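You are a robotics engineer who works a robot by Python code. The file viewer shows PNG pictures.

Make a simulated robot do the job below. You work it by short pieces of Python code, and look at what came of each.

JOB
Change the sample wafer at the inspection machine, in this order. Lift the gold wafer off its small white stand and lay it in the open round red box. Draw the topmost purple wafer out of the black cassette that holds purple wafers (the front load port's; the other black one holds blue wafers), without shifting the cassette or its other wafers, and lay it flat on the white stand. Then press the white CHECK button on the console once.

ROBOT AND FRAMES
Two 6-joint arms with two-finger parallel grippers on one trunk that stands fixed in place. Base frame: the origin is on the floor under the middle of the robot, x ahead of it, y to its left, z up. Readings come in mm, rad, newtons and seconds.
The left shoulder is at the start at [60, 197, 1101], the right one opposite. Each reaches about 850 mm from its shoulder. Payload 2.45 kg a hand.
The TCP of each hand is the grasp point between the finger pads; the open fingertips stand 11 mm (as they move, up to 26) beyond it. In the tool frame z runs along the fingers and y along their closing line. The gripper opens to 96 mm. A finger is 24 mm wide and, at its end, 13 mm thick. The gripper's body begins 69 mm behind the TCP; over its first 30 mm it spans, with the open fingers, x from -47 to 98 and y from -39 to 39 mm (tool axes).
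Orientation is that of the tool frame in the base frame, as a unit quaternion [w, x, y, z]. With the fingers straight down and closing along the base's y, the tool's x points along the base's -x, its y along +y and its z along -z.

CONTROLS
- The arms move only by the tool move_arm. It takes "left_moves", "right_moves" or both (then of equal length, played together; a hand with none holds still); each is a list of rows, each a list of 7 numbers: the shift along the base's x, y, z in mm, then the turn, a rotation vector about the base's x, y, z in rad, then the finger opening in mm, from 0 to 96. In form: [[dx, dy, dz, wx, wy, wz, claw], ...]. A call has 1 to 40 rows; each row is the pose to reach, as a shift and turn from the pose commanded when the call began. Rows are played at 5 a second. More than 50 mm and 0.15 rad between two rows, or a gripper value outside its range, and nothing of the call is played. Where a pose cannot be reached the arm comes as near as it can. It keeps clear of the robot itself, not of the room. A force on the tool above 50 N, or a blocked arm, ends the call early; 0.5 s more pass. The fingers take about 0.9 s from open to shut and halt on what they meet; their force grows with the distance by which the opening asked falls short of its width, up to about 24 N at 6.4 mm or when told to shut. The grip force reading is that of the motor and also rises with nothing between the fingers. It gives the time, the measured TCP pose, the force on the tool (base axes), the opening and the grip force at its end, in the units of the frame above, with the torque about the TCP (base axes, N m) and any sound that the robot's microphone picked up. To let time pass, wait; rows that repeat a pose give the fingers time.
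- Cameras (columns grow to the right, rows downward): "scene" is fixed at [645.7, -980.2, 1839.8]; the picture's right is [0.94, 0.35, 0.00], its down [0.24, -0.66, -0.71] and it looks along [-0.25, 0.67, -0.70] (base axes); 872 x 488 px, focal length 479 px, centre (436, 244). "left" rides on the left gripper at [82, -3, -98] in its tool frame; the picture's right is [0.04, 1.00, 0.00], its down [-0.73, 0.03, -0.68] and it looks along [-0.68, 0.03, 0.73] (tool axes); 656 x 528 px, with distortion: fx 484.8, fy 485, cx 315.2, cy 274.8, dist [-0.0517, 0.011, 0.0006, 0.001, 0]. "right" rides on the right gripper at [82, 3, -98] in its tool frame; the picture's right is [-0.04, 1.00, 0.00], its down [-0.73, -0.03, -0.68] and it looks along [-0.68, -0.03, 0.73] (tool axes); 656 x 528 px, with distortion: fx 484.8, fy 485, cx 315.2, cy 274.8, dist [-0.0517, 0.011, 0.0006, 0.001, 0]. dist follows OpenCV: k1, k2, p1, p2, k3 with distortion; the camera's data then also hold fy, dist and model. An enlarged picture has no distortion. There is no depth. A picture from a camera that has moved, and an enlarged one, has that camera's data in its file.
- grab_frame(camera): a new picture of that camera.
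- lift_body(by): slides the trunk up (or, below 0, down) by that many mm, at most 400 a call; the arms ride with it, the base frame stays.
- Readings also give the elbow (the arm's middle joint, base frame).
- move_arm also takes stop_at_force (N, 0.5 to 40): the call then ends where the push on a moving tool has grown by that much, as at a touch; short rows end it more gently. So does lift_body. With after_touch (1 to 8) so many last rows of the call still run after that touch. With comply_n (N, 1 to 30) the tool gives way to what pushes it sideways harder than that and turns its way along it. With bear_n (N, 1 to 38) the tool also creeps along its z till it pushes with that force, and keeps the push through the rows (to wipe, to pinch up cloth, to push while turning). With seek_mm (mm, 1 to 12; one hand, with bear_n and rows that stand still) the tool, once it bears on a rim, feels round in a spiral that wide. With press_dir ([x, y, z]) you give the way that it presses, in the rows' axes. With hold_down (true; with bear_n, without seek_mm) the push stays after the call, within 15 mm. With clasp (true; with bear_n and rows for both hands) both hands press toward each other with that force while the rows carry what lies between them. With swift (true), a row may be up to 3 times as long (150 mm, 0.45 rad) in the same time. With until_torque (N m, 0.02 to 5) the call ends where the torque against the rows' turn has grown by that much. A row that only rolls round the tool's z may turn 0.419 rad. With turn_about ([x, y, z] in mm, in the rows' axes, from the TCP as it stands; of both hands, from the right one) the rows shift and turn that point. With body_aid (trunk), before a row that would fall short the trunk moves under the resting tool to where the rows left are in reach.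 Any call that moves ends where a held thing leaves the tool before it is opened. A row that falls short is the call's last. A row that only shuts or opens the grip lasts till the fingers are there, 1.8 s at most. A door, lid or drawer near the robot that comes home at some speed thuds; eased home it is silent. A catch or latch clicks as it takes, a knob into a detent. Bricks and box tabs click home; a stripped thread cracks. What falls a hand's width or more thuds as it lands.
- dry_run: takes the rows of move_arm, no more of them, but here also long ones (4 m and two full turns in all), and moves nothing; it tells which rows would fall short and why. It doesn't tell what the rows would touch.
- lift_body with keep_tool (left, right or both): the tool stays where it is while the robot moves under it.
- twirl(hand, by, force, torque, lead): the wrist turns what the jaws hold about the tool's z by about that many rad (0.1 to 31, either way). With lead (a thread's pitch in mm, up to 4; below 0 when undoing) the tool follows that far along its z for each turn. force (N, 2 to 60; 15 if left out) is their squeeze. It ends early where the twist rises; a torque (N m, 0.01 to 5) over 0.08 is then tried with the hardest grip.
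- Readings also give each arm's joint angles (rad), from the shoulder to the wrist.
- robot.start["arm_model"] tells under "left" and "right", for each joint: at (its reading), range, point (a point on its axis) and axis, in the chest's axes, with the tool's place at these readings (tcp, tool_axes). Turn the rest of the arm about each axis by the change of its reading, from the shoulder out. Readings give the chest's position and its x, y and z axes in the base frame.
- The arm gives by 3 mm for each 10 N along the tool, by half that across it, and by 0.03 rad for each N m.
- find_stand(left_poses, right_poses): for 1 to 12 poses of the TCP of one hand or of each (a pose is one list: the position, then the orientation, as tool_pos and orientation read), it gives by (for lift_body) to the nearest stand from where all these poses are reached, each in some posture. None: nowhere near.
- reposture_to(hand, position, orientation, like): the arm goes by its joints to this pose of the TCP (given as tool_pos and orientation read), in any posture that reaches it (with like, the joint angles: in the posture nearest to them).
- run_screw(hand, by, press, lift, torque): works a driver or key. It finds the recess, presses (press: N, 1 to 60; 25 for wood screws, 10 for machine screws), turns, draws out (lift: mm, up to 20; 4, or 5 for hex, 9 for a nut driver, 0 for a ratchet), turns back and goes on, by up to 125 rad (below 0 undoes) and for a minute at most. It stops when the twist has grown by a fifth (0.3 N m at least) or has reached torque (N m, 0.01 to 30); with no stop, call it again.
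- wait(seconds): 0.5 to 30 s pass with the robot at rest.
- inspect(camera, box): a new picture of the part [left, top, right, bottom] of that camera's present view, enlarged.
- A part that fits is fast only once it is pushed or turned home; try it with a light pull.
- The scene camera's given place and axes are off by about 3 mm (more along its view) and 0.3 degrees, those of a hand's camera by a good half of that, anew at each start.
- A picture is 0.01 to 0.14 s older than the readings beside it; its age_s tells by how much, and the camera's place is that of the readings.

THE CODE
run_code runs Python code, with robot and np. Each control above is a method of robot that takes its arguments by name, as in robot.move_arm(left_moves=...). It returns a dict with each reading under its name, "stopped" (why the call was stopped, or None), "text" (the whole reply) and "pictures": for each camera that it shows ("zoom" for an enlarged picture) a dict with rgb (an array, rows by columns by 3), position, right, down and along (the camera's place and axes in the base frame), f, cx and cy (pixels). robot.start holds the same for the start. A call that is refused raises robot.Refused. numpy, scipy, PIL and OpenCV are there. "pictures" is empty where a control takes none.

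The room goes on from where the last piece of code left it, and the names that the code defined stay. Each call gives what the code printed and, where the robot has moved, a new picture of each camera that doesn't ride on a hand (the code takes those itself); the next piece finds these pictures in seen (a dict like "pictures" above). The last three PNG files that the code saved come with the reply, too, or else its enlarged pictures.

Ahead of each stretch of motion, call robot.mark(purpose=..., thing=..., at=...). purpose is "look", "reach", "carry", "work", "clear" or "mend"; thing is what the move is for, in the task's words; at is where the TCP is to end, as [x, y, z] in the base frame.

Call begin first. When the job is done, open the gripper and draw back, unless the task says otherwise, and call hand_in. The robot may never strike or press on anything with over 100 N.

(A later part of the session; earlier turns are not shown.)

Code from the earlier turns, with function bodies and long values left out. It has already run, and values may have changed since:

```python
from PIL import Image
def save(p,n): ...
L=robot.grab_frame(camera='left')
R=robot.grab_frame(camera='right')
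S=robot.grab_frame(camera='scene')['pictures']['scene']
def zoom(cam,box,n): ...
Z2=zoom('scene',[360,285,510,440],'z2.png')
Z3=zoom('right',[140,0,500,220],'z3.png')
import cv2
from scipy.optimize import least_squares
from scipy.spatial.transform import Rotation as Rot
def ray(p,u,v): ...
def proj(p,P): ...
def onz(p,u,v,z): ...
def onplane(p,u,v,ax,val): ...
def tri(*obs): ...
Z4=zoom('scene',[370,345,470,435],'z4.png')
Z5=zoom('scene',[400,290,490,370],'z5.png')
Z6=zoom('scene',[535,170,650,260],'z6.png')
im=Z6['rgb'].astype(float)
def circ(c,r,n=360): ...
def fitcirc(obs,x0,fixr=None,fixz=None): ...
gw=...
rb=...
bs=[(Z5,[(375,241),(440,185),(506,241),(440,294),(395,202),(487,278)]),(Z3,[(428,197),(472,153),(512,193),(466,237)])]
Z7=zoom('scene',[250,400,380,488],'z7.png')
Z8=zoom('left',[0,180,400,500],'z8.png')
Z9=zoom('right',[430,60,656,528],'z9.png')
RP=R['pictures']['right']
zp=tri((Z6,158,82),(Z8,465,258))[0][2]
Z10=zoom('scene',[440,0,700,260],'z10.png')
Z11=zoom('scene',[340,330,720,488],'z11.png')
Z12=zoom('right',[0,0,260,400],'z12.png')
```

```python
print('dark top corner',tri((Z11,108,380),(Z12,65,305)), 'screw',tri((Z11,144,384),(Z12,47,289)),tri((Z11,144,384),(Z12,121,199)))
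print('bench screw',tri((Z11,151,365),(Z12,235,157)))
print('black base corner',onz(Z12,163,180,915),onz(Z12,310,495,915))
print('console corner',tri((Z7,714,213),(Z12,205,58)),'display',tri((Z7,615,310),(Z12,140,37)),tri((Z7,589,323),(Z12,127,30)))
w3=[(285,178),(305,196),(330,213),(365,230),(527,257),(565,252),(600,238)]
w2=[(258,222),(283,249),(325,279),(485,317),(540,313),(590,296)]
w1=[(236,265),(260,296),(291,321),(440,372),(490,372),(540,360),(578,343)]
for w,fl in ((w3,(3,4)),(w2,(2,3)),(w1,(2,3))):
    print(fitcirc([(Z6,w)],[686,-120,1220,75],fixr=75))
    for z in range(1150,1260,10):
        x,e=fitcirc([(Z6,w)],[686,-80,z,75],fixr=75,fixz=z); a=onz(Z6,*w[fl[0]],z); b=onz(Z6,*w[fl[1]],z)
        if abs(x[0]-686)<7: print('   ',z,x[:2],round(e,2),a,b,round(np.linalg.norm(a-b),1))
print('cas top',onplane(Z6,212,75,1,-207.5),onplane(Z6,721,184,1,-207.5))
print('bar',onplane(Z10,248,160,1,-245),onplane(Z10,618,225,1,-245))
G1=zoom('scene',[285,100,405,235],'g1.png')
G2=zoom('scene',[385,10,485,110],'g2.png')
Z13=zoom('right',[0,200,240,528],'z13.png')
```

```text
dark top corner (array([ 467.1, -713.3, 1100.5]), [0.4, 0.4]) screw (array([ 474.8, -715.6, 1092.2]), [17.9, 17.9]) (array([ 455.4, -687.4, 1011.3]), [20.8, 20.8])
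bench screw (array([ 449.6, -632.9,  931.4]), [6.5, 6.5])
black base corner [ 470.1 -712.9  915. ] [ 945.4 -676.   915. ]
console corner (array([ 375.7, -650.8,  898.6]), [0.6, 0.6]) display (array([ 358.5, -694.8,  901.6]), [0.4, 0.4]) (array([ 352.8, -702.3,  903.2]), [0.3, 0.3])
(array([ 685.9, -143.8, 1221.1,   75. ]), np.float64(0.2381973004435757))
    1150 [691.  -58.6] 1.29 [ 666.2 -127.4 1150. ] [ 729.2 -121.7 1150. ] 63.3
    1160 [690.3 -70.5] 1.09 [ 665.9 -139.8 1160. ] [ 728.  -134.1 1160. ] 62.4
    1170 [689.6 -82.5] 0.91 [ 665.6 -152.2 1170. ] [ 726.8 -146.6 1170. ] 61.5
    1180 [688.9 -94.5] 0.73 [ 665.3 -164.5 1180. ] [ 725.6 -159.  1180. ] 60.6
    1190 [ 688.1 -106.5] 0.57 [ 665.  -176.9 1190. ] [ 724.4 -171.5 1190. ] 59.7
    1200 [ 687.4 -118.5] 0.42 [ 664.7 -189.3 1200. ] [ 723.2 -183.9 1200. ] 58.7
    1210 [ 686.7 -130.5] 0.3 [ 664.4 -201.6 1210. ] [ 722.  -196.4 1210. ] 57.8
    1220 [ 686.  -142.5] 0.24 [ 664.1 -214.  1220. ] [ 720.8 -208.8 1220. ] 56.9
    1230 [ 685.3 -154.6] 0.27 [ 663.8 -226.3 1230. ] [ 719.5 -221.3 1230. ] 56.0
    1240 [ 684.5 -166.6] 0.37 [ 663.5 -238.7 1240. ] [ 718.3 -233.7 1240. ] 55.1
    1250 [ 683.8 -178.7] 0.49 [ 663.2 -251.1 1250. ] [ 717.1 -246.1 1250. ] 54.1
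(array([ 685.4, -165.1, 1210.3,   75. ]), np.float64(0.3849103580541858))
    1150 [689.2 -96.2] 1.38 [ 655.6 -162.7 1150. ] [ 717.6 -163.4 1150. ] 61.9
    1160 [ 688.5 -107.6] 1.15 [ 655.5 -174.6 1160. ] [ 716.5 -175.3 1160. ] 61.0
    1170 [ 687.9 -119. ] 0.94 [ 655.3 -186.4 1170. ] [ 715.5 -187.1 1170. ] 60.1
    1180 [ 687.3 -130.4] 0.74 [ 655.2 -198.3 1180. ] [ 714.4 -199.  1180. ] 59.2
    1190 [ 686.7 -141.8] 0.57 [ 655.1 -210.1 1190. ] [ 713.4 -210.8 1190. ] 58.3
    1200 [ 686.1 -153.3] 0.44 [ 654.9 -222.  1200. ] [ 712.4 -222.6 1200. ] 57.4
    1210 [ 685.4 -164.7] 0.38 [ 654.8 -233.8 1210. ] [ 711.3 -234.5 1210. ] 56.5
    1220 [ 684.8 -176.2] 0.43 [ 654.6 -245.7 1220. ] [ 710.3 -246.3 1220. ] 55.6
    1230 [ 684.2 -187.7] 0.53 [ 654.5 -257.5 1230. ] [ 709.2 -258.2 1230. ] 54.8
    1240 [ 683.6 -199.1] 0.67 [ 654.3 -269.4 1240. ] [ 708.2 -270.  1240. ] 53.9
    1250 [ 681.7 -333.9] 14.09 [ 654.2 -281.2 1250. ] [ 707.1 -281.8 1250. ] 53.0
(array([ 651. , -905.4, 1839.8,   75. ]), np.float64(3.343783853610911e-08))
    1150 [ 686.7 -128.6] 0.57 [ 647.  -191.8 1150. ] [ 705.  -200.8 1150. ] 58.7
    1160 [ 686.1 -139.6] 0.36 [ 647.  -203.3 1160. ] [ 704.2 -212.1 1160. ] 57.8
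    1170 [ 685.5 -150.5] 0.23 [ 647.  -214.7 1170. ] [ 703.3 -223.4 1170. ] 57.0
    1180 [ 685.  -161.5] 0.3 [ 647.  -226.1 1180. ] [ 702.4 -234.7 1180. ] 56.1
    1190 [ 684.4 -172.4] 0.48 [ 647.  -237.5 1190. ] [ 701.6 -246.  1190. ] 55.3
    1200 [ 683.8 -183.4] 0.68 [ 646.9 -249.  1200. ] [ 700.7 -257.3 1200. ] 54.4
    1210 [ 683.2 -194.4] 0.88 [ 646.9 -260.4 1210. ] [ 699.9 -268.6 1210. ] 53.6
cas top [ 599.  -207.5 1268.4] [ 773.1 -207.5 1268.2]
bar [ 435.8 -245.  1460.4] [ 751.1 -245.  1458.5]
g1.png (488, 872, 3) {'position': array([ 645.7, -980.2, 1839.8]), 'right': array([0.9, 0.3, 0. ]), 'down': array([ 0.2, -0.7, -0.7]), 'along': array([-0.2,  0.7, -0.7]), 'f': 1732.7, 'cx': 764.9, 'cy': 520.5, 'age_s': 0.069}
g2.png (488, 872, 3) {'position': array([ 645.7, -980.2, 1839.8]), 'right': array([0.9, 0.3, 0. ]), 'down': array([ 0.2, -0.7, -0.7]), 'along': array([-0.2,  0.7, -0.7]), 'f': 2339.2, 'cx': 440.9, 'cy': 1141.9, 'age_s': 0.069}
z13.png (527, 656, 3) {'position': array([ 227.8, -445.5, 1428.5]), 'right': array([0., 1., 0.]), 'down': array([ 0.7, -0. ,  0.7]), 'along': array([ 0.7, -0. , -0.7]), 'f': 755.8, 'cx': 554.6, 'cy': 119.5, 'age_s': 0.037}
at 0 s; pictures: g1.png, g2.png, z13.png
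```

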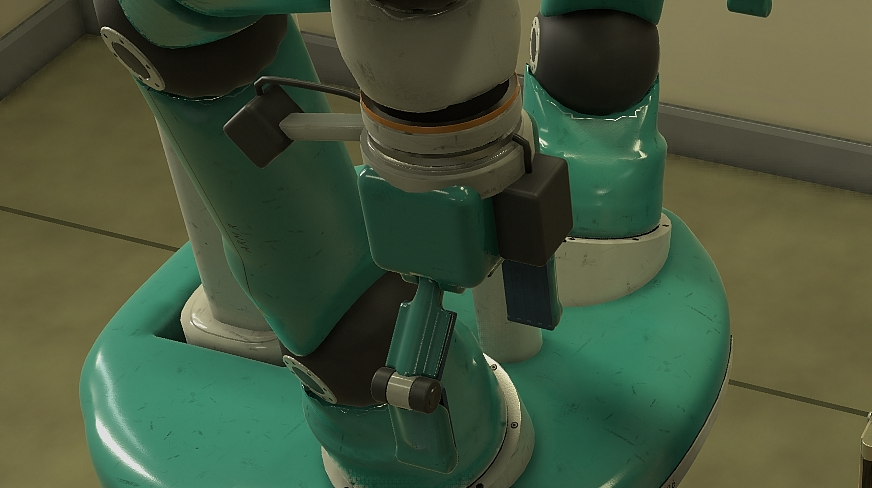

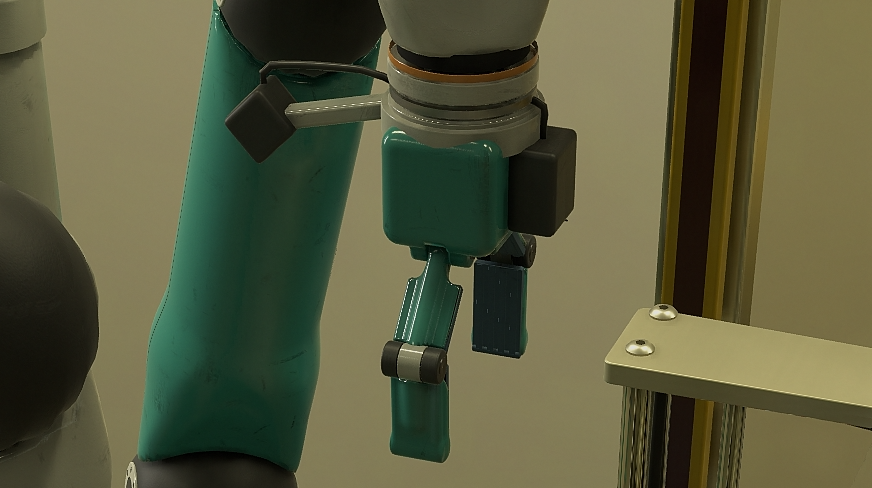

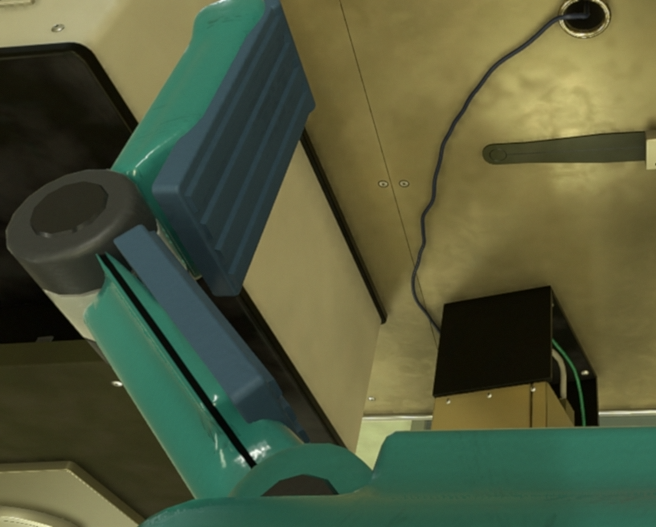

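```python
AM=robot.start['arm_model']['right']
def fk(q,chest=np.array([0.1,0.6,1099.2])):
    Rm=np.eye(3); t=np.zeros(3); pts=[]
    for i in range(7):
        p=np.array(AM['point'][i]); pts.append(Rm@p+t+chest)
        a=np.array(AM['axis'][i])
        if np.linalg.norm(a)==0: continue
        Ri=Rot.from_rotvec(a/np.linalg.norm(a)*(q[i]-AM['at'][i])).as_matrix()
        t=t+Rm@(p-Ri@p); Rm=Rm@Ri
    return Rm@np.array(AM['tcp'])+t+chest, Rm@np.array(AM['tool_axes']).T, pts
idx=[0,1,3,4,5,6]
lo=np.array([AM['range'][i][0] for i in idx]); hi=np.array([AM['range'][i][1] for i in idx])
def ik(P,Rm,q0,cz=1099.2):
    ch=np.array([0.1,0.6,cz])
    def full(x):
        q=np.zeros(7); q[idx]=x; return q
    def f(x):
        p,r,_=fk(full(x),ch); return np.r_[p-P,200*Rot.from_matrix(r@Rm.T).as_rotvec()]
    s=least_squares(f,np.clip(np.array(q0)[idx],lo+1e-4,hi-1e-4),bounds=(lo,hi)); return full(s.x),np.linalg.norm(s.fun)
def ori(psi,pitch=0,side=1):
    a=np.radians(psi); b=np.radians(pitch)
    z=np.array([np.cos(a)*np.cos(b),np.sin(a)*np.cos(b),-np.sin(b)]); x=side*np.array([np.sin(a),-np.cos(a),0]); return np.stack([x,np.cross(z,x),z],1)
def q2R(q): return Rot.from_quat([q[1],q[2],q[3],q[0]]).as_matrix()
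def R2q(Rm):
    q=Rot.from_matrix(Rm).as_quat(); return [q[3],q[0],q[1],q[2]]
def follow(poses,q0,cz,n=10,verbose=True):
    q=np.array(q0); P0,R0,_=fk(q,np.array([0.1,0.6,cz]))
    for name,P1,R1 in poses:
        rv=Rot.from_matrix(R1@R0.T).as_rotvec(); worst=0; m5=9; mj=0
        for s in np.linspace(0,1,n+1)[1:]:
            qn,e=ik(P0+(P1-P0)*s,Rot.from_rotvec(rv*s).as_matrix()@R0,q,cz); worst=max(worst,e); m5=min(m5,abs(qn[5])); mj=max(mj,np.abs(qn-q).max()); q=qn
        pts=fk(q,np.array([0.1,0.6,cz]))[2]
        print(f'{name:8s} err {worst:5.1f} min|q5| {m5:.2f} step {mj:.2f} q',[round(float(v),2) for v in q[idx]],'elb',pts[3],'wr',pts[5]); P0,R0=P1,R1
    return q
def grip(c,psi,pitch=0,side=1,d=86):
    Rm=ori(psi,pitch,side); return np.array(c,float)-d*Rm[:,2],Rm
q0=robot.start['right_joint angles']
for side in (1,-1):
  for cz in (1099,950):
    print('side',side,'cz',cz)
    follow([('pre',*grip([452,-548,962],20,0,side,130)),('gold',*grip([452,-548,962],20,0,side)),('box',*grip([444,-365,932],40,12,side)),('box2',np.array([375,-423,960.]),ori(40,50,side)),
      ('precas',*grip([686,-300,1217],65,0,side)),('cas',*grip([686,-140,1217],65,0,side)),('out',*grip([686,-300,1217],65,0,side)),('stand',*grip([452,-548,962],20,0,side)),('btn',np.array([290,-700,920.]),ori(20,80,side))],q0,cz)
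```

```text
side 1 cz 1099
pre      err 131.6 min|q5| 0.65 step 1.68 q [1.39, 1.43, 0.03, 1.43, 2.01, -3.0] elb [ 120.1 -511.6  998.4] wr [ 170.3 -792.7  965.6]
gold     err 123.2 min|q5| 1.97 step 0.01 q [1.31, 1.43, 0.03, 1.41, 1.97, -3.0] elb [ 146.3 -506.  1000.1] wr [ 218.3 -782.4  968.6]
box      err 184.9 min|q5| 2.00 step 0.03 q [1.03, 1.46, 0.03, 1.1, 2.01, -3.0] elb [ 232.8 -468.5 1003.4] wr [ 377.5 -715.1  974.3]
box2     err 184.5 min|q5| 0.57 step 1.76 q [0.69, 0.21, 2.07, 0.17, 0.57, -3.0] elb [ 140.6 -369.  1378.2] wr [ 325.8 -458.2 1177.4]
precas   err  91.8 min|q5| 0.71 step 1.11 q [0.57, 1.13, 0.1, 1.3, 1.74, -3.0] elb [ 327.1 -396.4 1144.1] wr [ 543.9 -571.4 1214.9]
cas      err  43.7 min|q5| 1.71 step 0.07 q [0.32, 1.22, 0.03, 1.23, 1.71, -2.95] elb [ 369.  -322.6 1143. ] wr [ 615.1 -442.5 1230.6]
out      err  39.3 min|q5| 1.72 step 0.07 q [0.57, 1.13, 0.1, 1.3, 1.74, -3.0] elb [ 327.1 -396.4 1144.1] wr [ 543.9 -571.4 1214.9]
stand    err 123.2 min|q5| 1.80 step 0.08 q [1.31, 1.43, 0.03, 1.41, 1.97, -3.0] elb [ 146.3 -506.  1000.1] wr [ 218.3 -782.4  968.6]
btn      err 116.5 min|q5| 1.78 step 0.14 q [1.16, 1.17, 0.03, 0.01, 1.78, -3.0] elb [ 189.1 -507.2 1091.7] wr [ 290.9 -771.8 1139.2]
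side 1 cz 950
pre      err 118.3 min|q5| 0.78 step 1.37 q [1.36, 1.17, 0.03, 1.49, 2.01, -3.0] elb [ 126.5 -526.2  936.5] wr [ 179.  -805.5  979.1]
gold     err 108.2 min|q5| 2.01 step 0.01 q [1.28, 1.17, 0.03, 1.45, 2.01, -3.0] elb [ 152.3 -519.9  937. ] wr [ 225.2 -794.5  979.9]
box      err 185.2 min|q5| 2.01 step 0.04 q [0.96, 1.16, 0.03, 1.15, 2.01, -3.0] elb [ 243.8 -478.3  957.4] wr [ 388.4 -719.6 1016.7]
box2     err 137.6 min|q5| 1.00 step 1.79 q [0.68, -0.03, 1.87, 0.28, 1.0, -3.0] elb [  78.3 -325.8 1261.8] wr [ 300.2 -479.3 1162.8]
precas   err  51.4 min|q5| 1.11 step 0.39 q [0.5, 0.87, 0.23, 1.32, 1.61, -2.85] elb [ 304.1 -387.4 1082.7] wr [ 512.7 -550.3 1194.7]
cas      err  31.9 min|q5| 1.58 step 0.19 q [0.23, 0.99, 0.03, 1.18, 1.59, -2.7] elb [ 350.5 -314.5 1073.6] wr [ 569.2 -424.6 1224. ]
out      err  37.9 min|q5| 1.58 step 0.19 q [0.5, 0.87, 0.23, 1.32, 1.61, -2.85] elb [ 304.1 -387.4 1082.7] wr [ 512.7 -550.3 1194.7]
stand    err 108.2 min|q5| 1.67 step 0.32 q [1.28, 1.17, 0.03, 1.45, 2.01, -3.0] elb [ 152.3 -519.9  937. ] wr [ 225.2 -794.5  979.9]
btn      err  99.5 min|q5| 1.95 step 0.16 q [1.13, 0.92, 0.03, 0.03, 1.95, -3.0] elb [ 182.8 -500.6 1027.3] wr [ 273.6 -747.  1144.2]
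side -1 cz 1099
pre      err   0.0 min|q5| 1.46 step 0.22 q [1.45, 0.81, 1.54, 1.34, 1.63, -1.13] elb [  93.  -515.3 1203.7] wr [ 121.6 -668.2  962. ]
gold     err   0.0 min|q5| 1.57 step 0.01 q [1.36, 0.8, 1.58, 1.41, 1.57, -1.14] elb [ 115.7 -510.9 1207.2] wr [ 162.9 -653.2  962. ]
box      err   0.0 min|q5| 1.32 step 0.04 q [1.18, 0.63, 1.96, 1.16, 1.32, -1.3] elb [ 145.2 -478.5 1263.5] wr [ 213.5 -558.4  996. ]
box2     err   0.0 min|q5| 0.74 step 0.09 q [0.95, 0.28, 2.07, 0.78, 0.74, -0.74] elb [ 133.5 -400.6 1358. ] wr [ 265.9 -514.5 1129.8]
precas   err   8.8 min|q5| 0.87 step 0.44 q [0.57, 1.08, 0.23, 1.29, 1.72, 0.07] elb [ 321.5 -399.1 1162. ] wr [ 545.  -572.1 1214.6]
cas      err   2.4 min|q5| 1.36 step 0.27 q [0.33, 0.69, 1.17, 1.3, 1.36, -0.4] elb [ 288.  -350.1 1294.7] wr [ 556.  -418.8 1217. ]
out      err   8.8 min|q5| 1.39 step 0.27 q [0.57, 1.08, 0.23, 1.29, 1.72, 0.07] elb [ 321.5 -399.1 1162.1] wr [ 545.  -572.1 1214.6]
stand    err   0.0 min|q5| 1.54 step 0.47 q [1.36, 0.8, 1.58, 1.41, 1.57, -1.14] elb [ 115.7 -510.9 1207.2] wr [ 162.9 -653.2  962. ]
btn      err   0.0 min|q5| 0.97 step 0.18 q [1.18, 0.63, 1.2, 0.05, 0.99, -0.01] elb [ 145.5 -478.3 1263.6] wr [ 253.8 -713.1 1138.2]
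side -1 cz 950
pre      err   0.0 min|q5| 1.62 step 0.22 q [1.43, 0.46, 1.64, 1.37, 1.67, -0.88] elb [  84.7 -461.3 1158. ] wr [ 121.6 -668.2  962. ]
gold     err   0.0 min|q5| 1.59 step 0.01 q [1.33, 0.45, 1.68, 1.42, 1.59, -0.89] elb [ 101.3 -456.1 1161.9] wr [ 162.9 -653.2  962. ]
box      err   0.0 min|q5| 1.43 step 0.04 q [1.13, 0.24, 2.0, 1.14, 1.43, -0.97] elb [ 108.7 -402.4 1213.4] wr [ 213.5 -558.4  996. ]
box2     err   0.0 min|q5| 1.05 step 0.09 q [0.86, -0.01, 1.91, 0.55, 1.05, -0.31] elb [  81.4 -335.  1257.6] wr [ 265.9 -514.5 1129.8]
precas   err  37.9 min|q5| 1.15 step 0.58 q [0.5, 0.87, 0.23, 1.32, 1.61, 0.29] elb [ 304.1 -387.4 1082.7] wr [ 512.7 -550.3 1194.7]
cas      err  31.9 min|q5| 1.58 step 0.19 q [0.23, 0.99, 0.03, 1.18, 1.59, 0.44] elb [ 350.5 -314.5 1073.6] wr [ 569.2 -424.6 1224. ]
out      err  37.9 min|q5| 1.58 step 0.19 q [0.5, 0.87, 0.23, 1.32, 1.61, 0.29] elb [ 304.1 -387.4 1082.7] wr [ 512.7 -550.3 1194.7]
stand    err  15.2 min|q5| 1.56 step 0.36 q [1.33, 0.45, 1.68, 1.42, 1.59, -0.89] elb [ 101.3 -456.1 1161.9] wr [ 162.9 -653.2  962. ]
btn      err   0.0 min|q5| 1.29 step 0.16 q [1.14, 0.48, 0.96, 0.03, 1.37, 0.05] elb [ 137.3 -451.2 1157.7] wr [ 253.8 -713.1 1138.2]
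at 0 s; pictures: none, as the robot has not moved
```

```python
from scipy.interpolate import PchipInterpolator
def O(psi,pitch=0): return ori(psi,pitch,-1)
cmd={'P':np.array(robot.start['right_tool_pos'],float),'R':q2R(robot.start['right_orientation']),'w':96.}
def torows(poses):
    return [[*map(float,P-cmd['P']),*map(float,Rot.from_matrix(Rm@cmd['R'].T).as_rotvec()),float(w)] for P,Rm,w in poses]
def path(way,step=35,rstep=0.11,nmin=3):
    # way: list of (P,R,w); smooth path from the commanded pose, eased at both ends
    X=np.array([[0,0,0,0,0,0,cmd['w']]]+torows(way))
    d=np.maximum(np.linalg.norm(np.diff(X[:,:3],axis=0),axis=1)/step,np.linalg.norm(np.diff(X[:,3:6],axis=0),axis=1)/rstep)+1e-6
    s=np.r_[0,np.cumsum(d)]; f=PchipInterpolator(s,X)
    ss=np.linspace(0,s[-1],400); Y=f(ss)
    dd=np.maximum(np.linalg.norm(np.diff(Y[:,:3],axis=0),axis=1)/step,np.linalg.norm(np.diff(Y[:,3:6],axis=0),axis=1)/rstep)+1e-9
    a=np.r_[0,np.cumsum(dd)]; n=max(nmin,int(np.ceil(a[-1]*1.5))); t=np.arange(1,n+1)/n; u=3*t**2-2*t**3
    rows=f(np.interp(u*a[-1],a,ss)); rows[:,6]=np.clip(rows[:,6],0,96); return rows.tolist()
def show(r):
    Rm=q2R(r['right_orientation']); e=Rot.from_matrix(Rm@cmd['R'].T).as_rotvec()
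    print('stopped',r['stopped'],'| t',r['time'],'pos',r['right_tool_pos'],'cmd',cmd['P'],'rot err mrad',e*1000,'F',r['right_wrist_force'],'M',r['right_moment'],'w',r['right_width'],'gf',r['right_grip_force'],'q',r['right_joint angles'],'chest',r['chest position'])
    for l in r['text'].split('\n'):
        if not l.startswith(('left_','right_','time','chest','trunk')): print('  >>',l)
def play(rows,**k):
    global last
    r=robot.move_arm(right_moves=rows,**k); last=r
    if r['stopped'] is None:
        e=np.array(rows[-1]); cmd['P']=cmd['P']+e[:3]; cmd['R']=Rot.from_rotvec(e[3:6]).as_matrix()@cmd['R']; cmd['w']=e[6]
    else:
        cmd['P']=np.array(r['right_tool_pos'],float); cmd['R']=q2R(r['right_orientation'])
    show(r); return r
def G(c,psi,pitch=0,d=86): 
    Rm=O(psi,pitch); return np.array(c,float)-d*Rm[:,2],Rm
GC=np.array([451.7,-547.8,962.])
way=[(np.array([312,-570,1040.]),O(18,18),40),(*G(GC,18,0,130),26)]
way[0]=(way[0][0],Rot.from_rotvec(0.85*Rot.from_matrix(O(18)@cmd['R'].T).as_rotvec()).as_matrix()@cmd['R'],34)
rows=path(way); print(len(rows)); 
print(robot.dry_run(right_moves=rows)['text'])
print(robot.dry_run(right_moves=torows(way+[(*G(GC,18),26),(*G(GC+[0,0,25],18),0),(*G([444,-365,985],38),0),(*G([444,-365,932],38,12),0),(np.array([375,-423,960.]),O(38,50),20),(np.array([375,-423,1100.]),O(38,20),20),(*G([686,-300,1217],50),16),(*G([686,-140,1217],70),16),(*G([686,-220,1217],61),0),(*G([686,-300,1217],50),0)]))['text'])
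```

```text
27
every row is in reach
every row is in reach
at 0 s; pictures: scene
```

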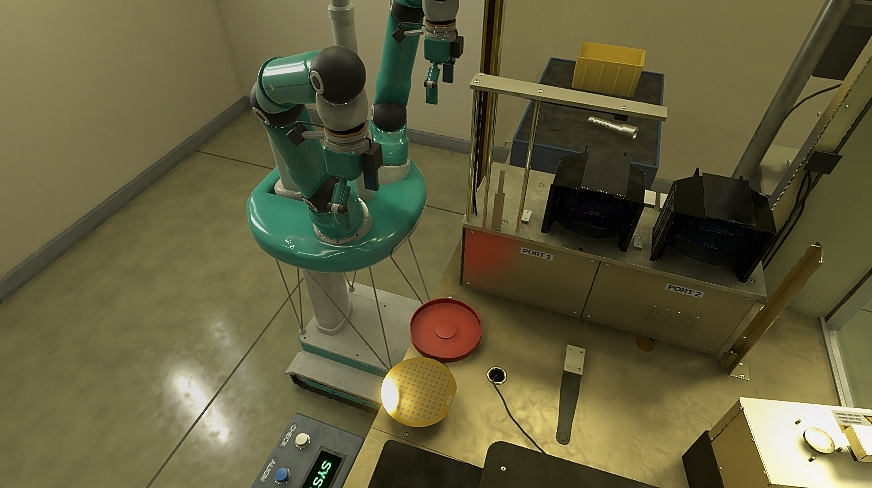

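```python
robot.mark(purpose='reach',thing='gold wafer',at=[float(v) for v in G(GC,18)[0]])
r=play(rows)
def grab(cam,n,sc=1.5):
    p=robot.grab_frame(camera=cam)['pictures'][cam]; im=Image.fromarray(p['rgb']); im.resize((int(im.width*sc),int(im.height*sc)),Image.LANCZOS).save(n); return p
A1=grab('right','a1.png')
A2=zoom('right',[215,20,415,280],'a2.png')
A3=zoom('scene',[290,340,470,450],'a3.png')
```

```text
stopped None | t 6.3 pos [329.2, -590.6, 961.7] cmd [ 328.1 -588.   962. ] rot err mrad [-3.1  0.5  0.2] F [0.4, 0.1, -0.1] M [0.0, 0.03, 0.01] w 28.1 gf 0.0 q [1.45, 0.785, 0.0, 1.593, 1.367, 1.613, -1.161] chest [0.0, 0.6, 1099.3]
  >> right joints allow a turn about the tool's z of: [4.014, -1.745]
a2.png (527, 656, 3) {'position': array([ 210. , -542.8,  964.8]), 'right': array([ 0., -0.,  1.]), 'down': array([-0.4, -0.9, -0. ]), 'along': array([ 0.9, -0.4, -0. ]), 'f': 967.0, 'cx': 328.8, 'cy': 516.8, 'age_s': 0.043}
a3.png (488, 872, 3) {'position': array([ 645.7, -980.2, 1839.8]), 'right': array([0.9, 0.3, 0. ]), 'down': array([ 0.2, -0.7, -0.7]), 'along': array([-0.2,  0.7, -0.7]), 'f': 2126.5, 'cx': 684.4, 'cy': -425.9, 'age_s': 0.075}
at 6 s; pictures: scene, a1.png, a2.png, a3.png
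```

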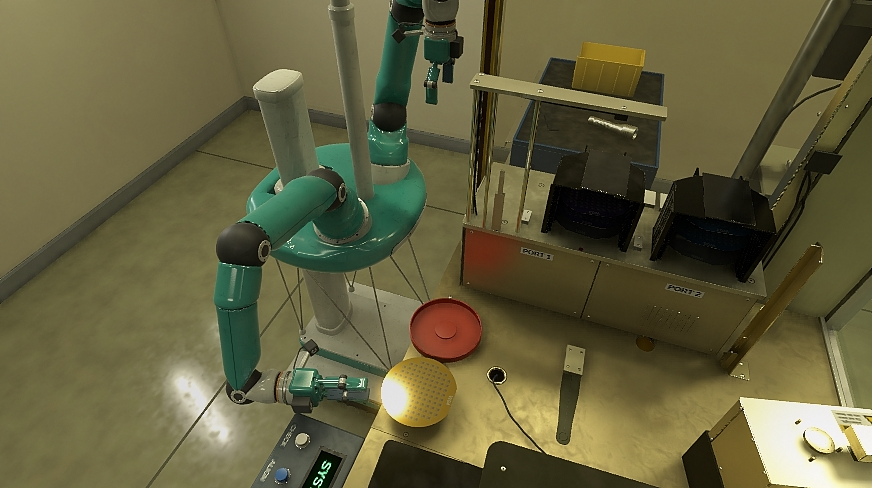

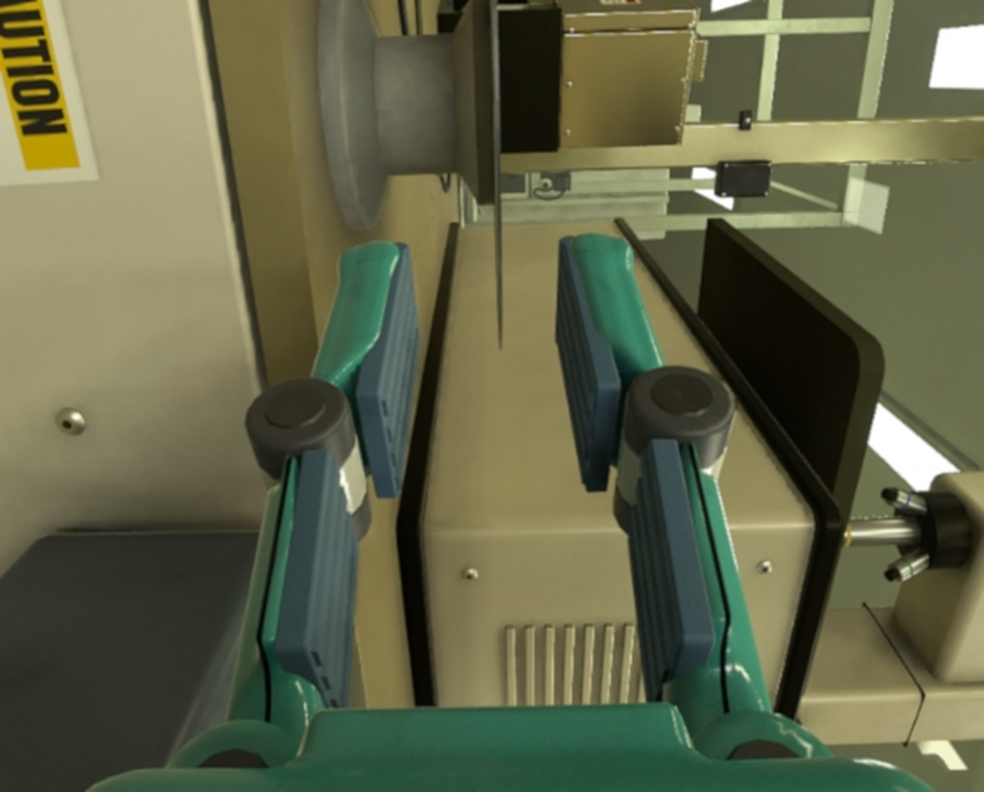

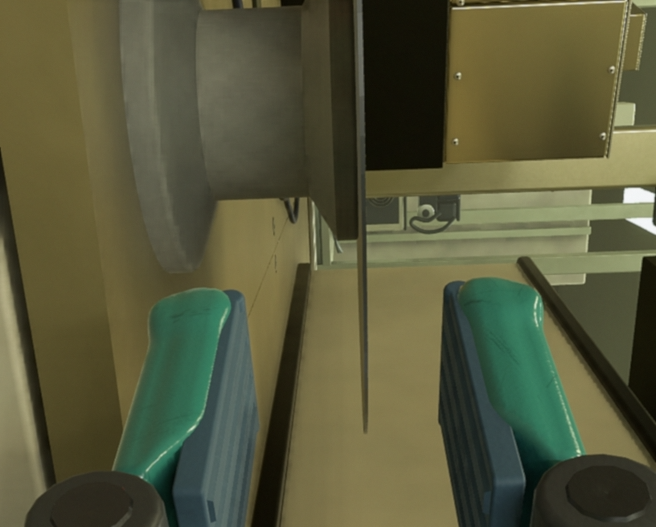

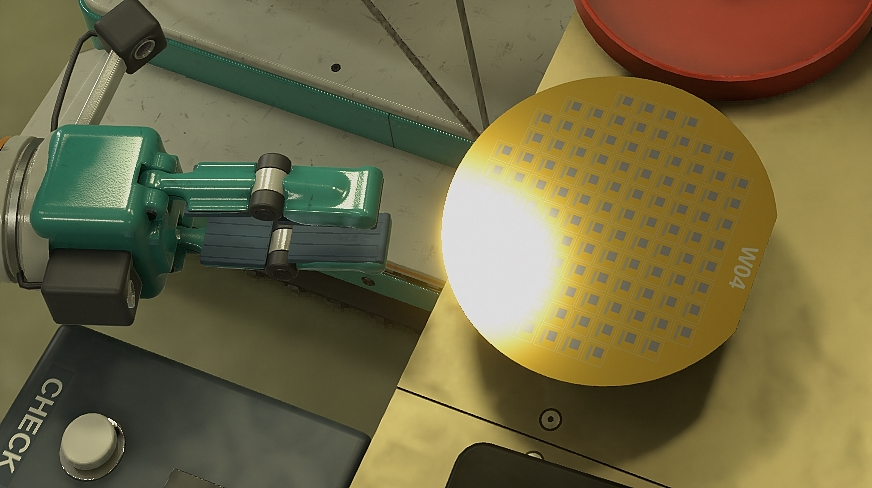

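```python
B1=zoom('right',[270,130,400,250],'b1.png')
B2=zoom('right',[200,0,400,160],'b2.png')
B3=zoom('right',[150,140,500,350],'b3.png')
def tool(r=None):
    r=r or last; return np.array(r['right_tool_pos'],float),q2R(r['right_orientation'])
def ontool(p,u,v,ax,val,r=None):
    P,Rm=tool(r); o,d=ray(p,u,v); o=Rm.T@(o-P); d=Rm.T@d; return o+d*(val-o[ax])/d[ax]
def oncyl(p,u,v,c,rad,far=False):
    o,d=ray(p,u,v); a=d[:2]@d[:2]; b=(o[:2]-c[:2])@d[:2]; cc=(o[:2]-c[:2])@(o[:2]-c[:2])-rad**2; D=b*b-a*cc
    t=(-b+(1 if far else -1)*np.sqrt(max(D,0)))/a; return o+t*d
r_pre=last
for n,(u,v) in dict(lowtip_in=(245,293),lowtip_out=(153,305),uptip_in=(445,283),uptip_out=(540,292)).items(): print(n,ontool(A2,u,v,0,12))
print('wafer tangent',oncyl(A2,365.5,433,GC,75),np.linalg.norm(oncyl(A2,365.5,433,GC,0)[:2]-GC[:2]))
print('wafer near',oncyl(A2,364,100,GC,75),'far',oncyl(A2,356,100,GC,75,True))
for n,(u,v) in dict(lowtipA=(390,214),lowtipB=(386,262)).items(): print(n,ontool(A3,u,v,1,-14))
print('low tip tri',tri((A3,390,214),(A2,245,293)))
```

```text
b1.png (527, 656, 3) {'position': array([ 210. , -542.8,  964.8]), 'right': array([ 0., -0.,  1.]), 'down': array([-0.4, -0.9, -0. ]), 'along': array([ 0.9, -0.4, -0. ]), 'f': 2114.0, 'cx': 241.2, 'cy': 635.2, 'age_s': 0.043}
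b2.png (527, 656, 3) {'position': array([ 210. , -542.8,  964.8]), 'right': array([ 0., -0.,  1.]), 'down': array([-0.4, -0.9, -0. ]), 'along': array([ 0.9, -0.4, -0. ]), 'f': 1548.1, 'cx': 378.3, 'cy': 895.1, 'age_s': 0.043}
b3.png (527, 656, 3) {'position': array([ 210. , -542.8,  964.8]), 'right': array([ 0., -0.,  1.]), 'down': array([-0.4, -0.9, -0. ]), 'along': array([ 0.9, -0.4, -0. ]), 'f': 899.0, 'cx': 309.7, 'cy': 319.8, 'age_s': 0.043}
lowtip_in [ 12.  -11.7  25.9]
lowtip_out [ 12.  -24.7  23.4]
uptip_in [12.  17.2 26.9]
uptip_out [12.  30.3 23.5]
wafer tangent [ 425.7 -620.2  968.1] 76.88451396965911
wafer near [ 376.7 -546.8  968. ] far [ 526.7 -550.3  968.5]
lowtipA [ 10.  -14.   27.6]
lowtipB [-13.5 -14.   29. ]
low tip tri (array([ 353. , -572.5,  949.3]), [0.8, 0.8])
at 6 s; pictures: b1.png, b2.png, b3.png
```

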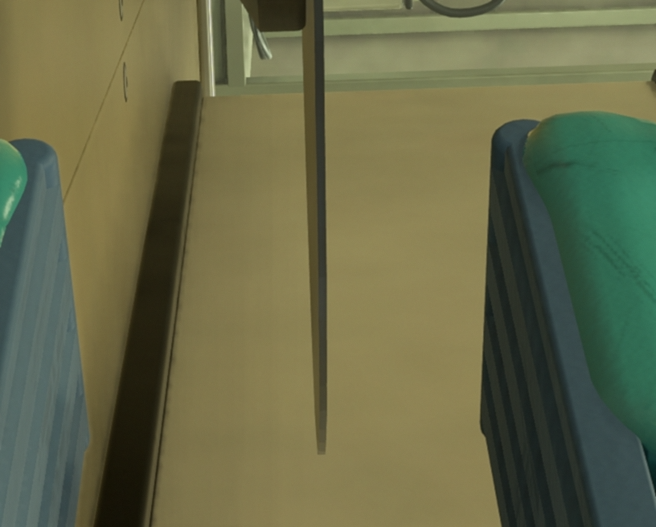

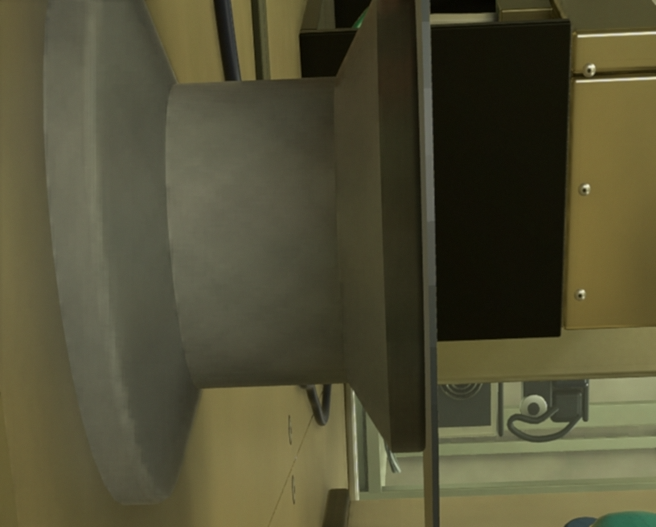

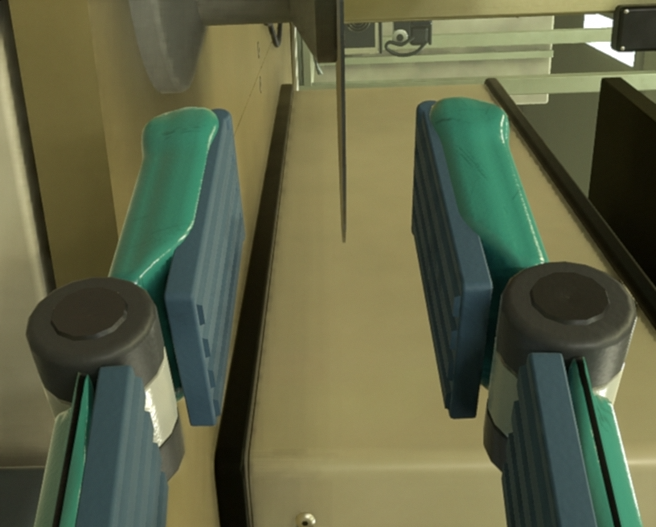

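```python
for n,(u,v,x) in dict(o1=(143,135,10),o2=(143,160,10),o3=(110,275,10),kn=(27,325,15),knc=(89,313,16),padend=(190,300,12),padtip=(232,118,12)).items(): print(n,ontool(B3,u,v,0,x))
cmd['P']=cmd['P']+np.array([0.5,-2.0,0])   # offset between my bookkeeping and the readings
GC=np.array([451.3,-548.5,965.5])
r=play(path([(*G(GC,18,0,86),26)],step=14))
A1=grab('right','a1.png')
A2=zoom('right',[260,120,400,260],'a2.png')
A3=zoom('scene',[320,290,500,440],'a3.png')
```

```text
o1 [ 10.  -25.5  23.2]
o2 [ 10.  -24.5  16.1]
o3 [ 10.  -25.1 -10.6]
kn [ 15.  -31.1 -25.1]
knc [ 16.  -24.  -24.5]
padend [ 12.  -13.8 -18.2]
padtip [ 12.  -11.6  24. ]
stopped None | t 7.6 pos [369.2, -575.9, 966.2] cmd [ 369.5 -575.1  965.5] rot err mrad [-3.1  0.5  0.2] F [0.3, 0.1, 0.4] M [-0.01, 0.0, -0.03] w 28.1 gf 0.0 q [1.363, 0.768, 0.0, 1.639, 1.431, 1.55, -1.176] chest [0.1, 0.6, 1099.2]
  >> right joints allow a turn about the tool's z of: [4.189, -1.745]
a2.png (527, 656, 3) {'position': array([ 251.2, -527.6,  968.8]), 'right': array([ 0., -0.,  1.]), 'down': array([-0.4, -0.9, -0. ]), 'along': array([ 0.9, -0.4, -0. ]), 'f': 1813.2, 'cx': 272.4, 'cy': 582.7, 'age_s': 0.047}
a3.png (488, 872, 3) {'position': array([ 645.7, -980.2, 1839.8]), 'right': array([0.9, 0.3, 0. ]), 'down': array([ 0.2, -0.7, -0.7]), 'along': array([-0.2,  0.7, -0.7]), 'f': 1559.5, 'cx': 520.6, 'cy': -149.7, 'age_s': 0.046}
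at 8 s; pictures: scene, a1.png, a2.png, a3.png
```

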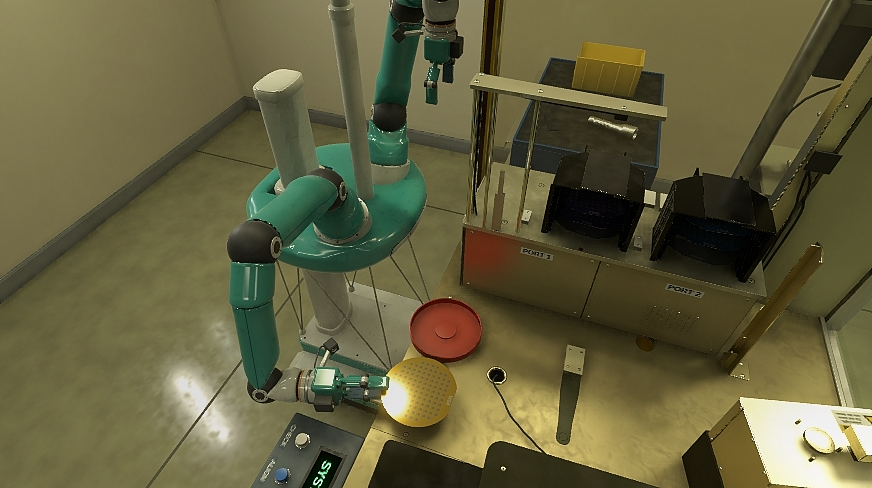

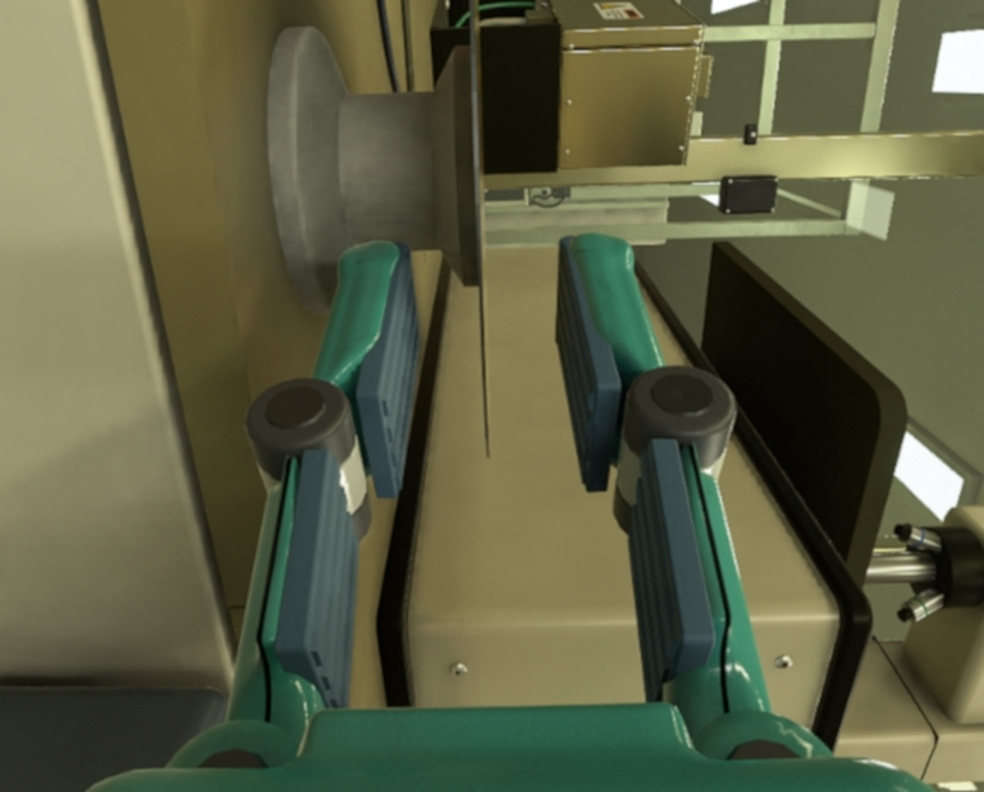

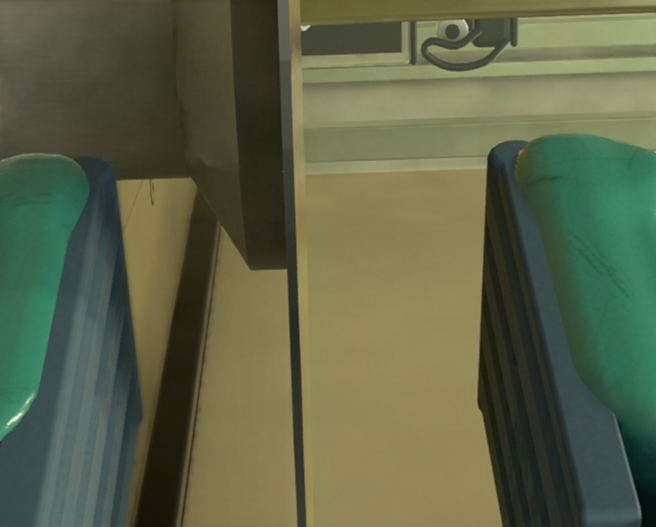

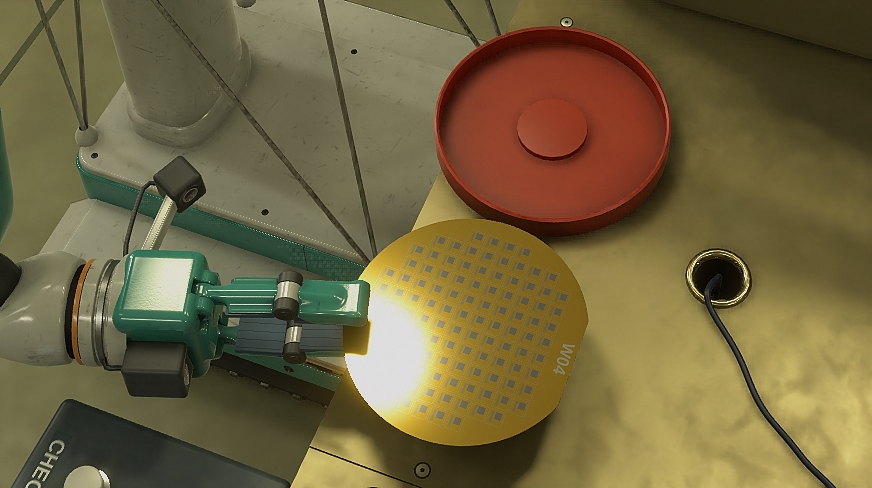

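```python
A_in=A1; r_in=last
r=play([[0,0,0,0,0,0,14],[0,0,0,0,0,0,0]])
A2=zoom('right',[220,0,440,320],'a2.png')
if abs(r['right_wrist_force'][2])<4:
    robot.mark(purpose='carry',thing='gold wafer',at=[378.,-417.,952.])
    r=play(path([(cmd['P']+[0,0,22],cmd['R'],0)],step=9))
    A1=grab('right','a1.png')
    A3=zoom('scene',[320,290,500,440],'a3.png')
```

```text
stopped None | t 9.0 pos [368.8, -574.7, 965.6] cmd [ 369.5 -575.1  965.5] rot err mrad [-3.1  0.5  0.2] F [0.0, -0.7, 0.5] M [0.02, -0.02, 0.0] w 0.6 gf 19.0 q [1.361, 0.771, 0.0, 1.637, 1.433, 1.55, -1.176] chest [0.0, 0.6, 1099.3]
  >> right joints allow a turn about the tool's z of: [4.189, -1.745]
a2.png (527, 656, 3) {'position': array([ 250.5, -528.3,  968.6]), 'right': array([ 0., -0.,  1.]), 'down': array([-0.4, -0.9, -0. ]), 'along': array([ 0.9, -0.4, -0. ]), 'f': 785.4, 'cx': 303.8, 'cy': 453.8, 'age_s': 0.041}
stopped None | t 10.1 pos [369.0, -576.0, 987.5] cmd [ 369.5 -575.1  987.5] rot err mrad [-3.4  2.5  2.2] F [0.3, -0.6, 0.2] M [-0.02, -0.02, 0.0] w 0.6 gf 19.2 q [1.36, 0.712, 0.0, 1.667, 1.433, 1.55, -1.148] chest [0.0, 0.5, 1099.2]
  >> right joints allow a turn about the tool's z of: [4.014, -1.745]
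a3.png (488, 872, 3) {'position': array([ 645.7, -980.2, 1839.8]), 'right': array([0.9, 0.3, 0. ]), 'down': array([ 0.2, -0.7, -0.7]), 'along': array([-0.2,  0.7, -0.7]), 'f': 1559.5, 'cx': 520.6, 'cy': -149.7, 'age_s': 0.069}
at 10 s; pictures: scene, a2.png, a1.png, a3.png
```

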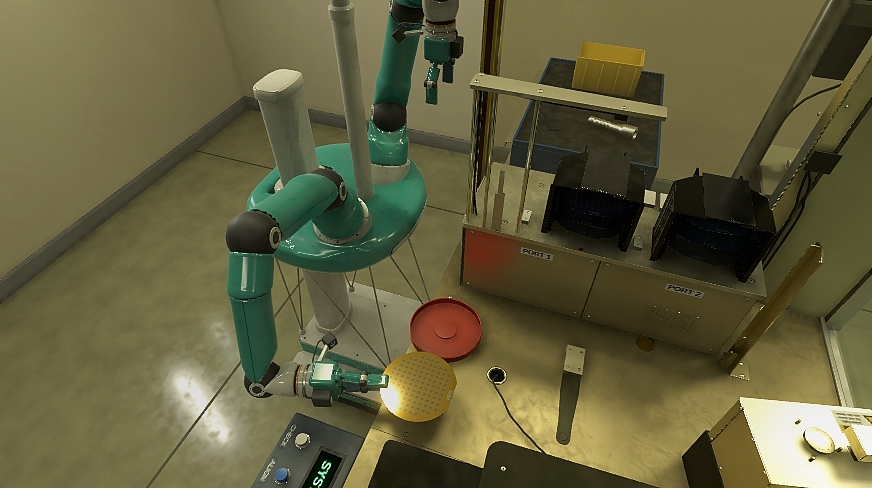

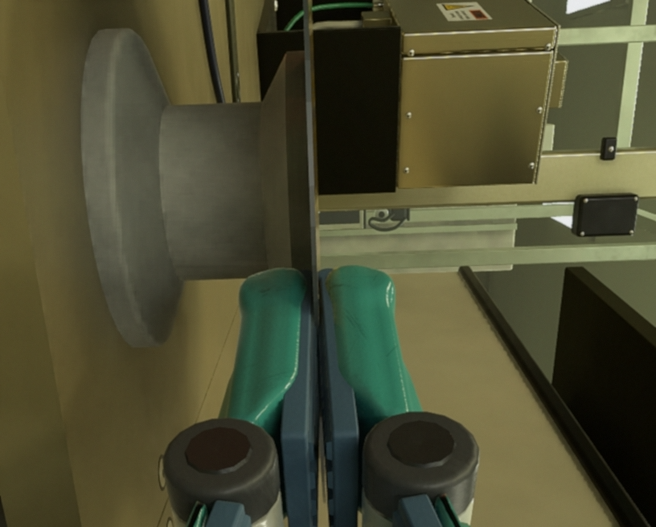

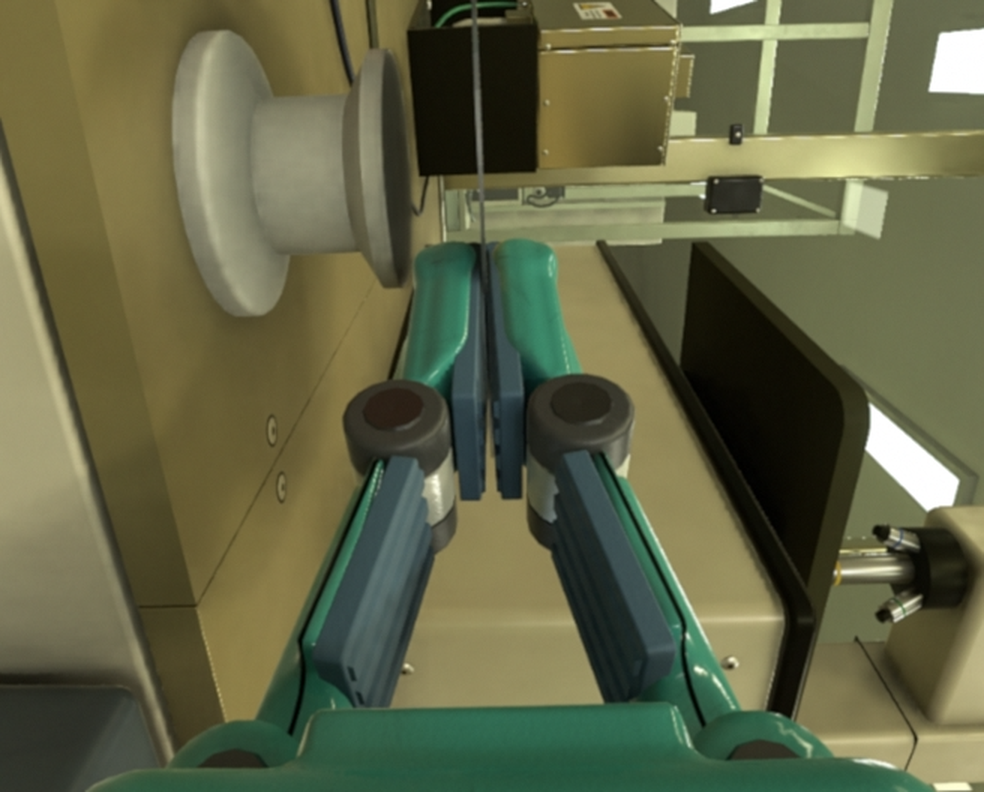

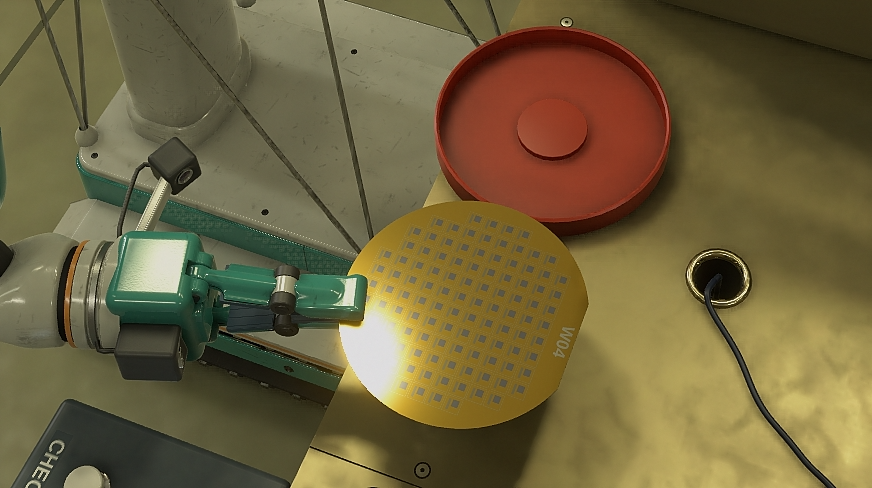

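```python
from scipy.ndimage import map_coordinates, gaussian_filter
from PIL import ImageDraw
A_lift=A1; r_lift=last
def circ3(c,r,Rm=None,t=None):
    t=np.linspace(0,2*np.pi,180,endpoint=False) if t is None else np.radians(t)
    e1,e2=(np.array([1.,0,0]),np.array([0,1.,0])) if Rm is None else (Rm[:,2],Rm[:,0])
    return np.array(c)+r*(np.outer(np.cos(t),e1)+np.outer(np.sin(t),e2))
def edges(p,c,r,t,win=8,Rm=None):
    im=gaussian_filter(p['rgb'].astype(float),(0.8,0.8,0)); uv=proj(p,circ3(c,r,Rm,t)); uv2=proj(p,circ3(c,r,Rm,np.array(t)+0.5)); out=[]
    for a,b in zip(uv,uv2):
        tg=(b-a)/np.linalg.norm(b-a); n=np.array([tg[1],-tg[0]]); s=np.arange(-win,win+.01,0.25); q=a+np.outer(s,n)
        if q.min()<1 or q[:,0].max()>im.shape[1]-2 or q[:,1].max()>im.shape[0]-2: continue
        pr=np.stack([map_coordinates(im[...,k],[q[:,1],q[:,0]],order=1) for k in range(3)],1); g=np.linalg.norm(np.gradient(pr,axis=0),axis=1); out.append(tuple(q[g.argmax()]))
    return out
def rfit(p,pts,x0,fixr=None,fixz=None):
    def f(x):
        z=x[2] if fixz is None else fixz; r=x[3] if fixr is None else fixr
        return [np.hypot(*(onz(p,u,v,z)[:2]-x[:2]))-r for u,v in pts]
    s=least_squares(f,x0,loss='cauchy',f_scale=0.25); return s.x,round(float(np.median(np.abs(s.fun))),2)
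def overlay(p,curves,n,sc=2,gam=1):
    a=np.uint8(255*(p['rgb']/255.)**gam); im=Image.fromarray(a); im=im.resize((im.width*sc,im.height*sc),Image.LANCZOS); d=ImageDraw.Draw(im)
    for C,col in curves:
        for u,v in (proj(p,C)+.5)*sc: d.ellipse([u-1,v-1,u+1,v+1],fill=col)
    im.save(n)
t=np.r_[np.arange(30,170,3),np.arange(250,330,3)]
pts=edges(Z4,[451.7,-548,962],75,t); print('on stand',rfit(Z4,pts,[451.7,-548,962,75],fixr=75),rfit(Z4,pts,[451.7,-548,965.4,75],fixz=965.4))
W1=zoom('scene',[365,340,475,430],'w1.png')
pts=edges(W1,[451.7,-548,984.5],75,t); print('lifted',rfit(W1,pts,[451.7,-548,984,75],fixr=75),rfit(W1,pts,[451.7,-548,987.9,75],fixz=987.9))
tf=np.arange(20,200,3)
pts=edges(Z5,[444.4,-364.8,931.3],83.4,tf,win=5); print('rim far outer',rfit(Z5,pts,[444.4,-364.8,931.3,83],fixz=931.3))
# stand centre from the hand pictures
Z14=zoom('scene',[405,293,487,366],'w2.png')
overlay(Z5,[(circ3([444.4,-364.8,931.3],83.4),'cyan'),(circ3([444.4,-364.8,931.3],80),'yellow'),(circ3([444.4,-364.8,916],80),'lime'),(circ3([444.4,-364.8,913],83.4),'white'),(circ3([444.4,-364.8,921.5],25),'cyan')],'w2.png')
overlay(A_lift,[(circ3([451.3,-548.5,967.5],33),'cyan'),(circ3([451.3,-548.5,918],40),'yellow'),(circ3([451.3,-548.5,990.5],75),'red')],'w3.png')
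```

```text
on stand (array([ 451.7, -550.1,  964.6,   75. ]), 0.05) (array([ 451.9, -550.5,  965.4,   74.9]), 0.05)
w1.png (488, 872, 3) {'position': array([ 645.7, -980.2, 1839.8]), 'right': array([0.9, 0.3, 0. ]), 'down': array([ 0.2, -0.7, -0.7]), 'along': array([-0.2,  0.7, -0.7]), 'f': 2599.1, 'cx': 522.8, 'cy': -520.5, 'age_s': 0.069}
lifted (array([ 450.3, -548.8,  983. ,   75. ]), 0.16) (array([ 451.4, -551.3,  987.9,   74.6]), 0.16)
rim far outer (array([ 443.1, -365.2,  930.8,   83.3]), 0.14)
w2.png (488, 872, 3) {'position': array([ 645.7, -980.2, 1839.8]), 'right': array([0.9, 0.3, 0. ]), 'down': array([ 0.2, -0.7, -0.7]), 'along': array([-0.2,  0.7, -0.7]), 'f': 3204.4, 'cx': 369.2, 'cy': -327.6, 'age_s': 0.069}
at 10 s; pictures: w1.png, w2.png, w3.png
```

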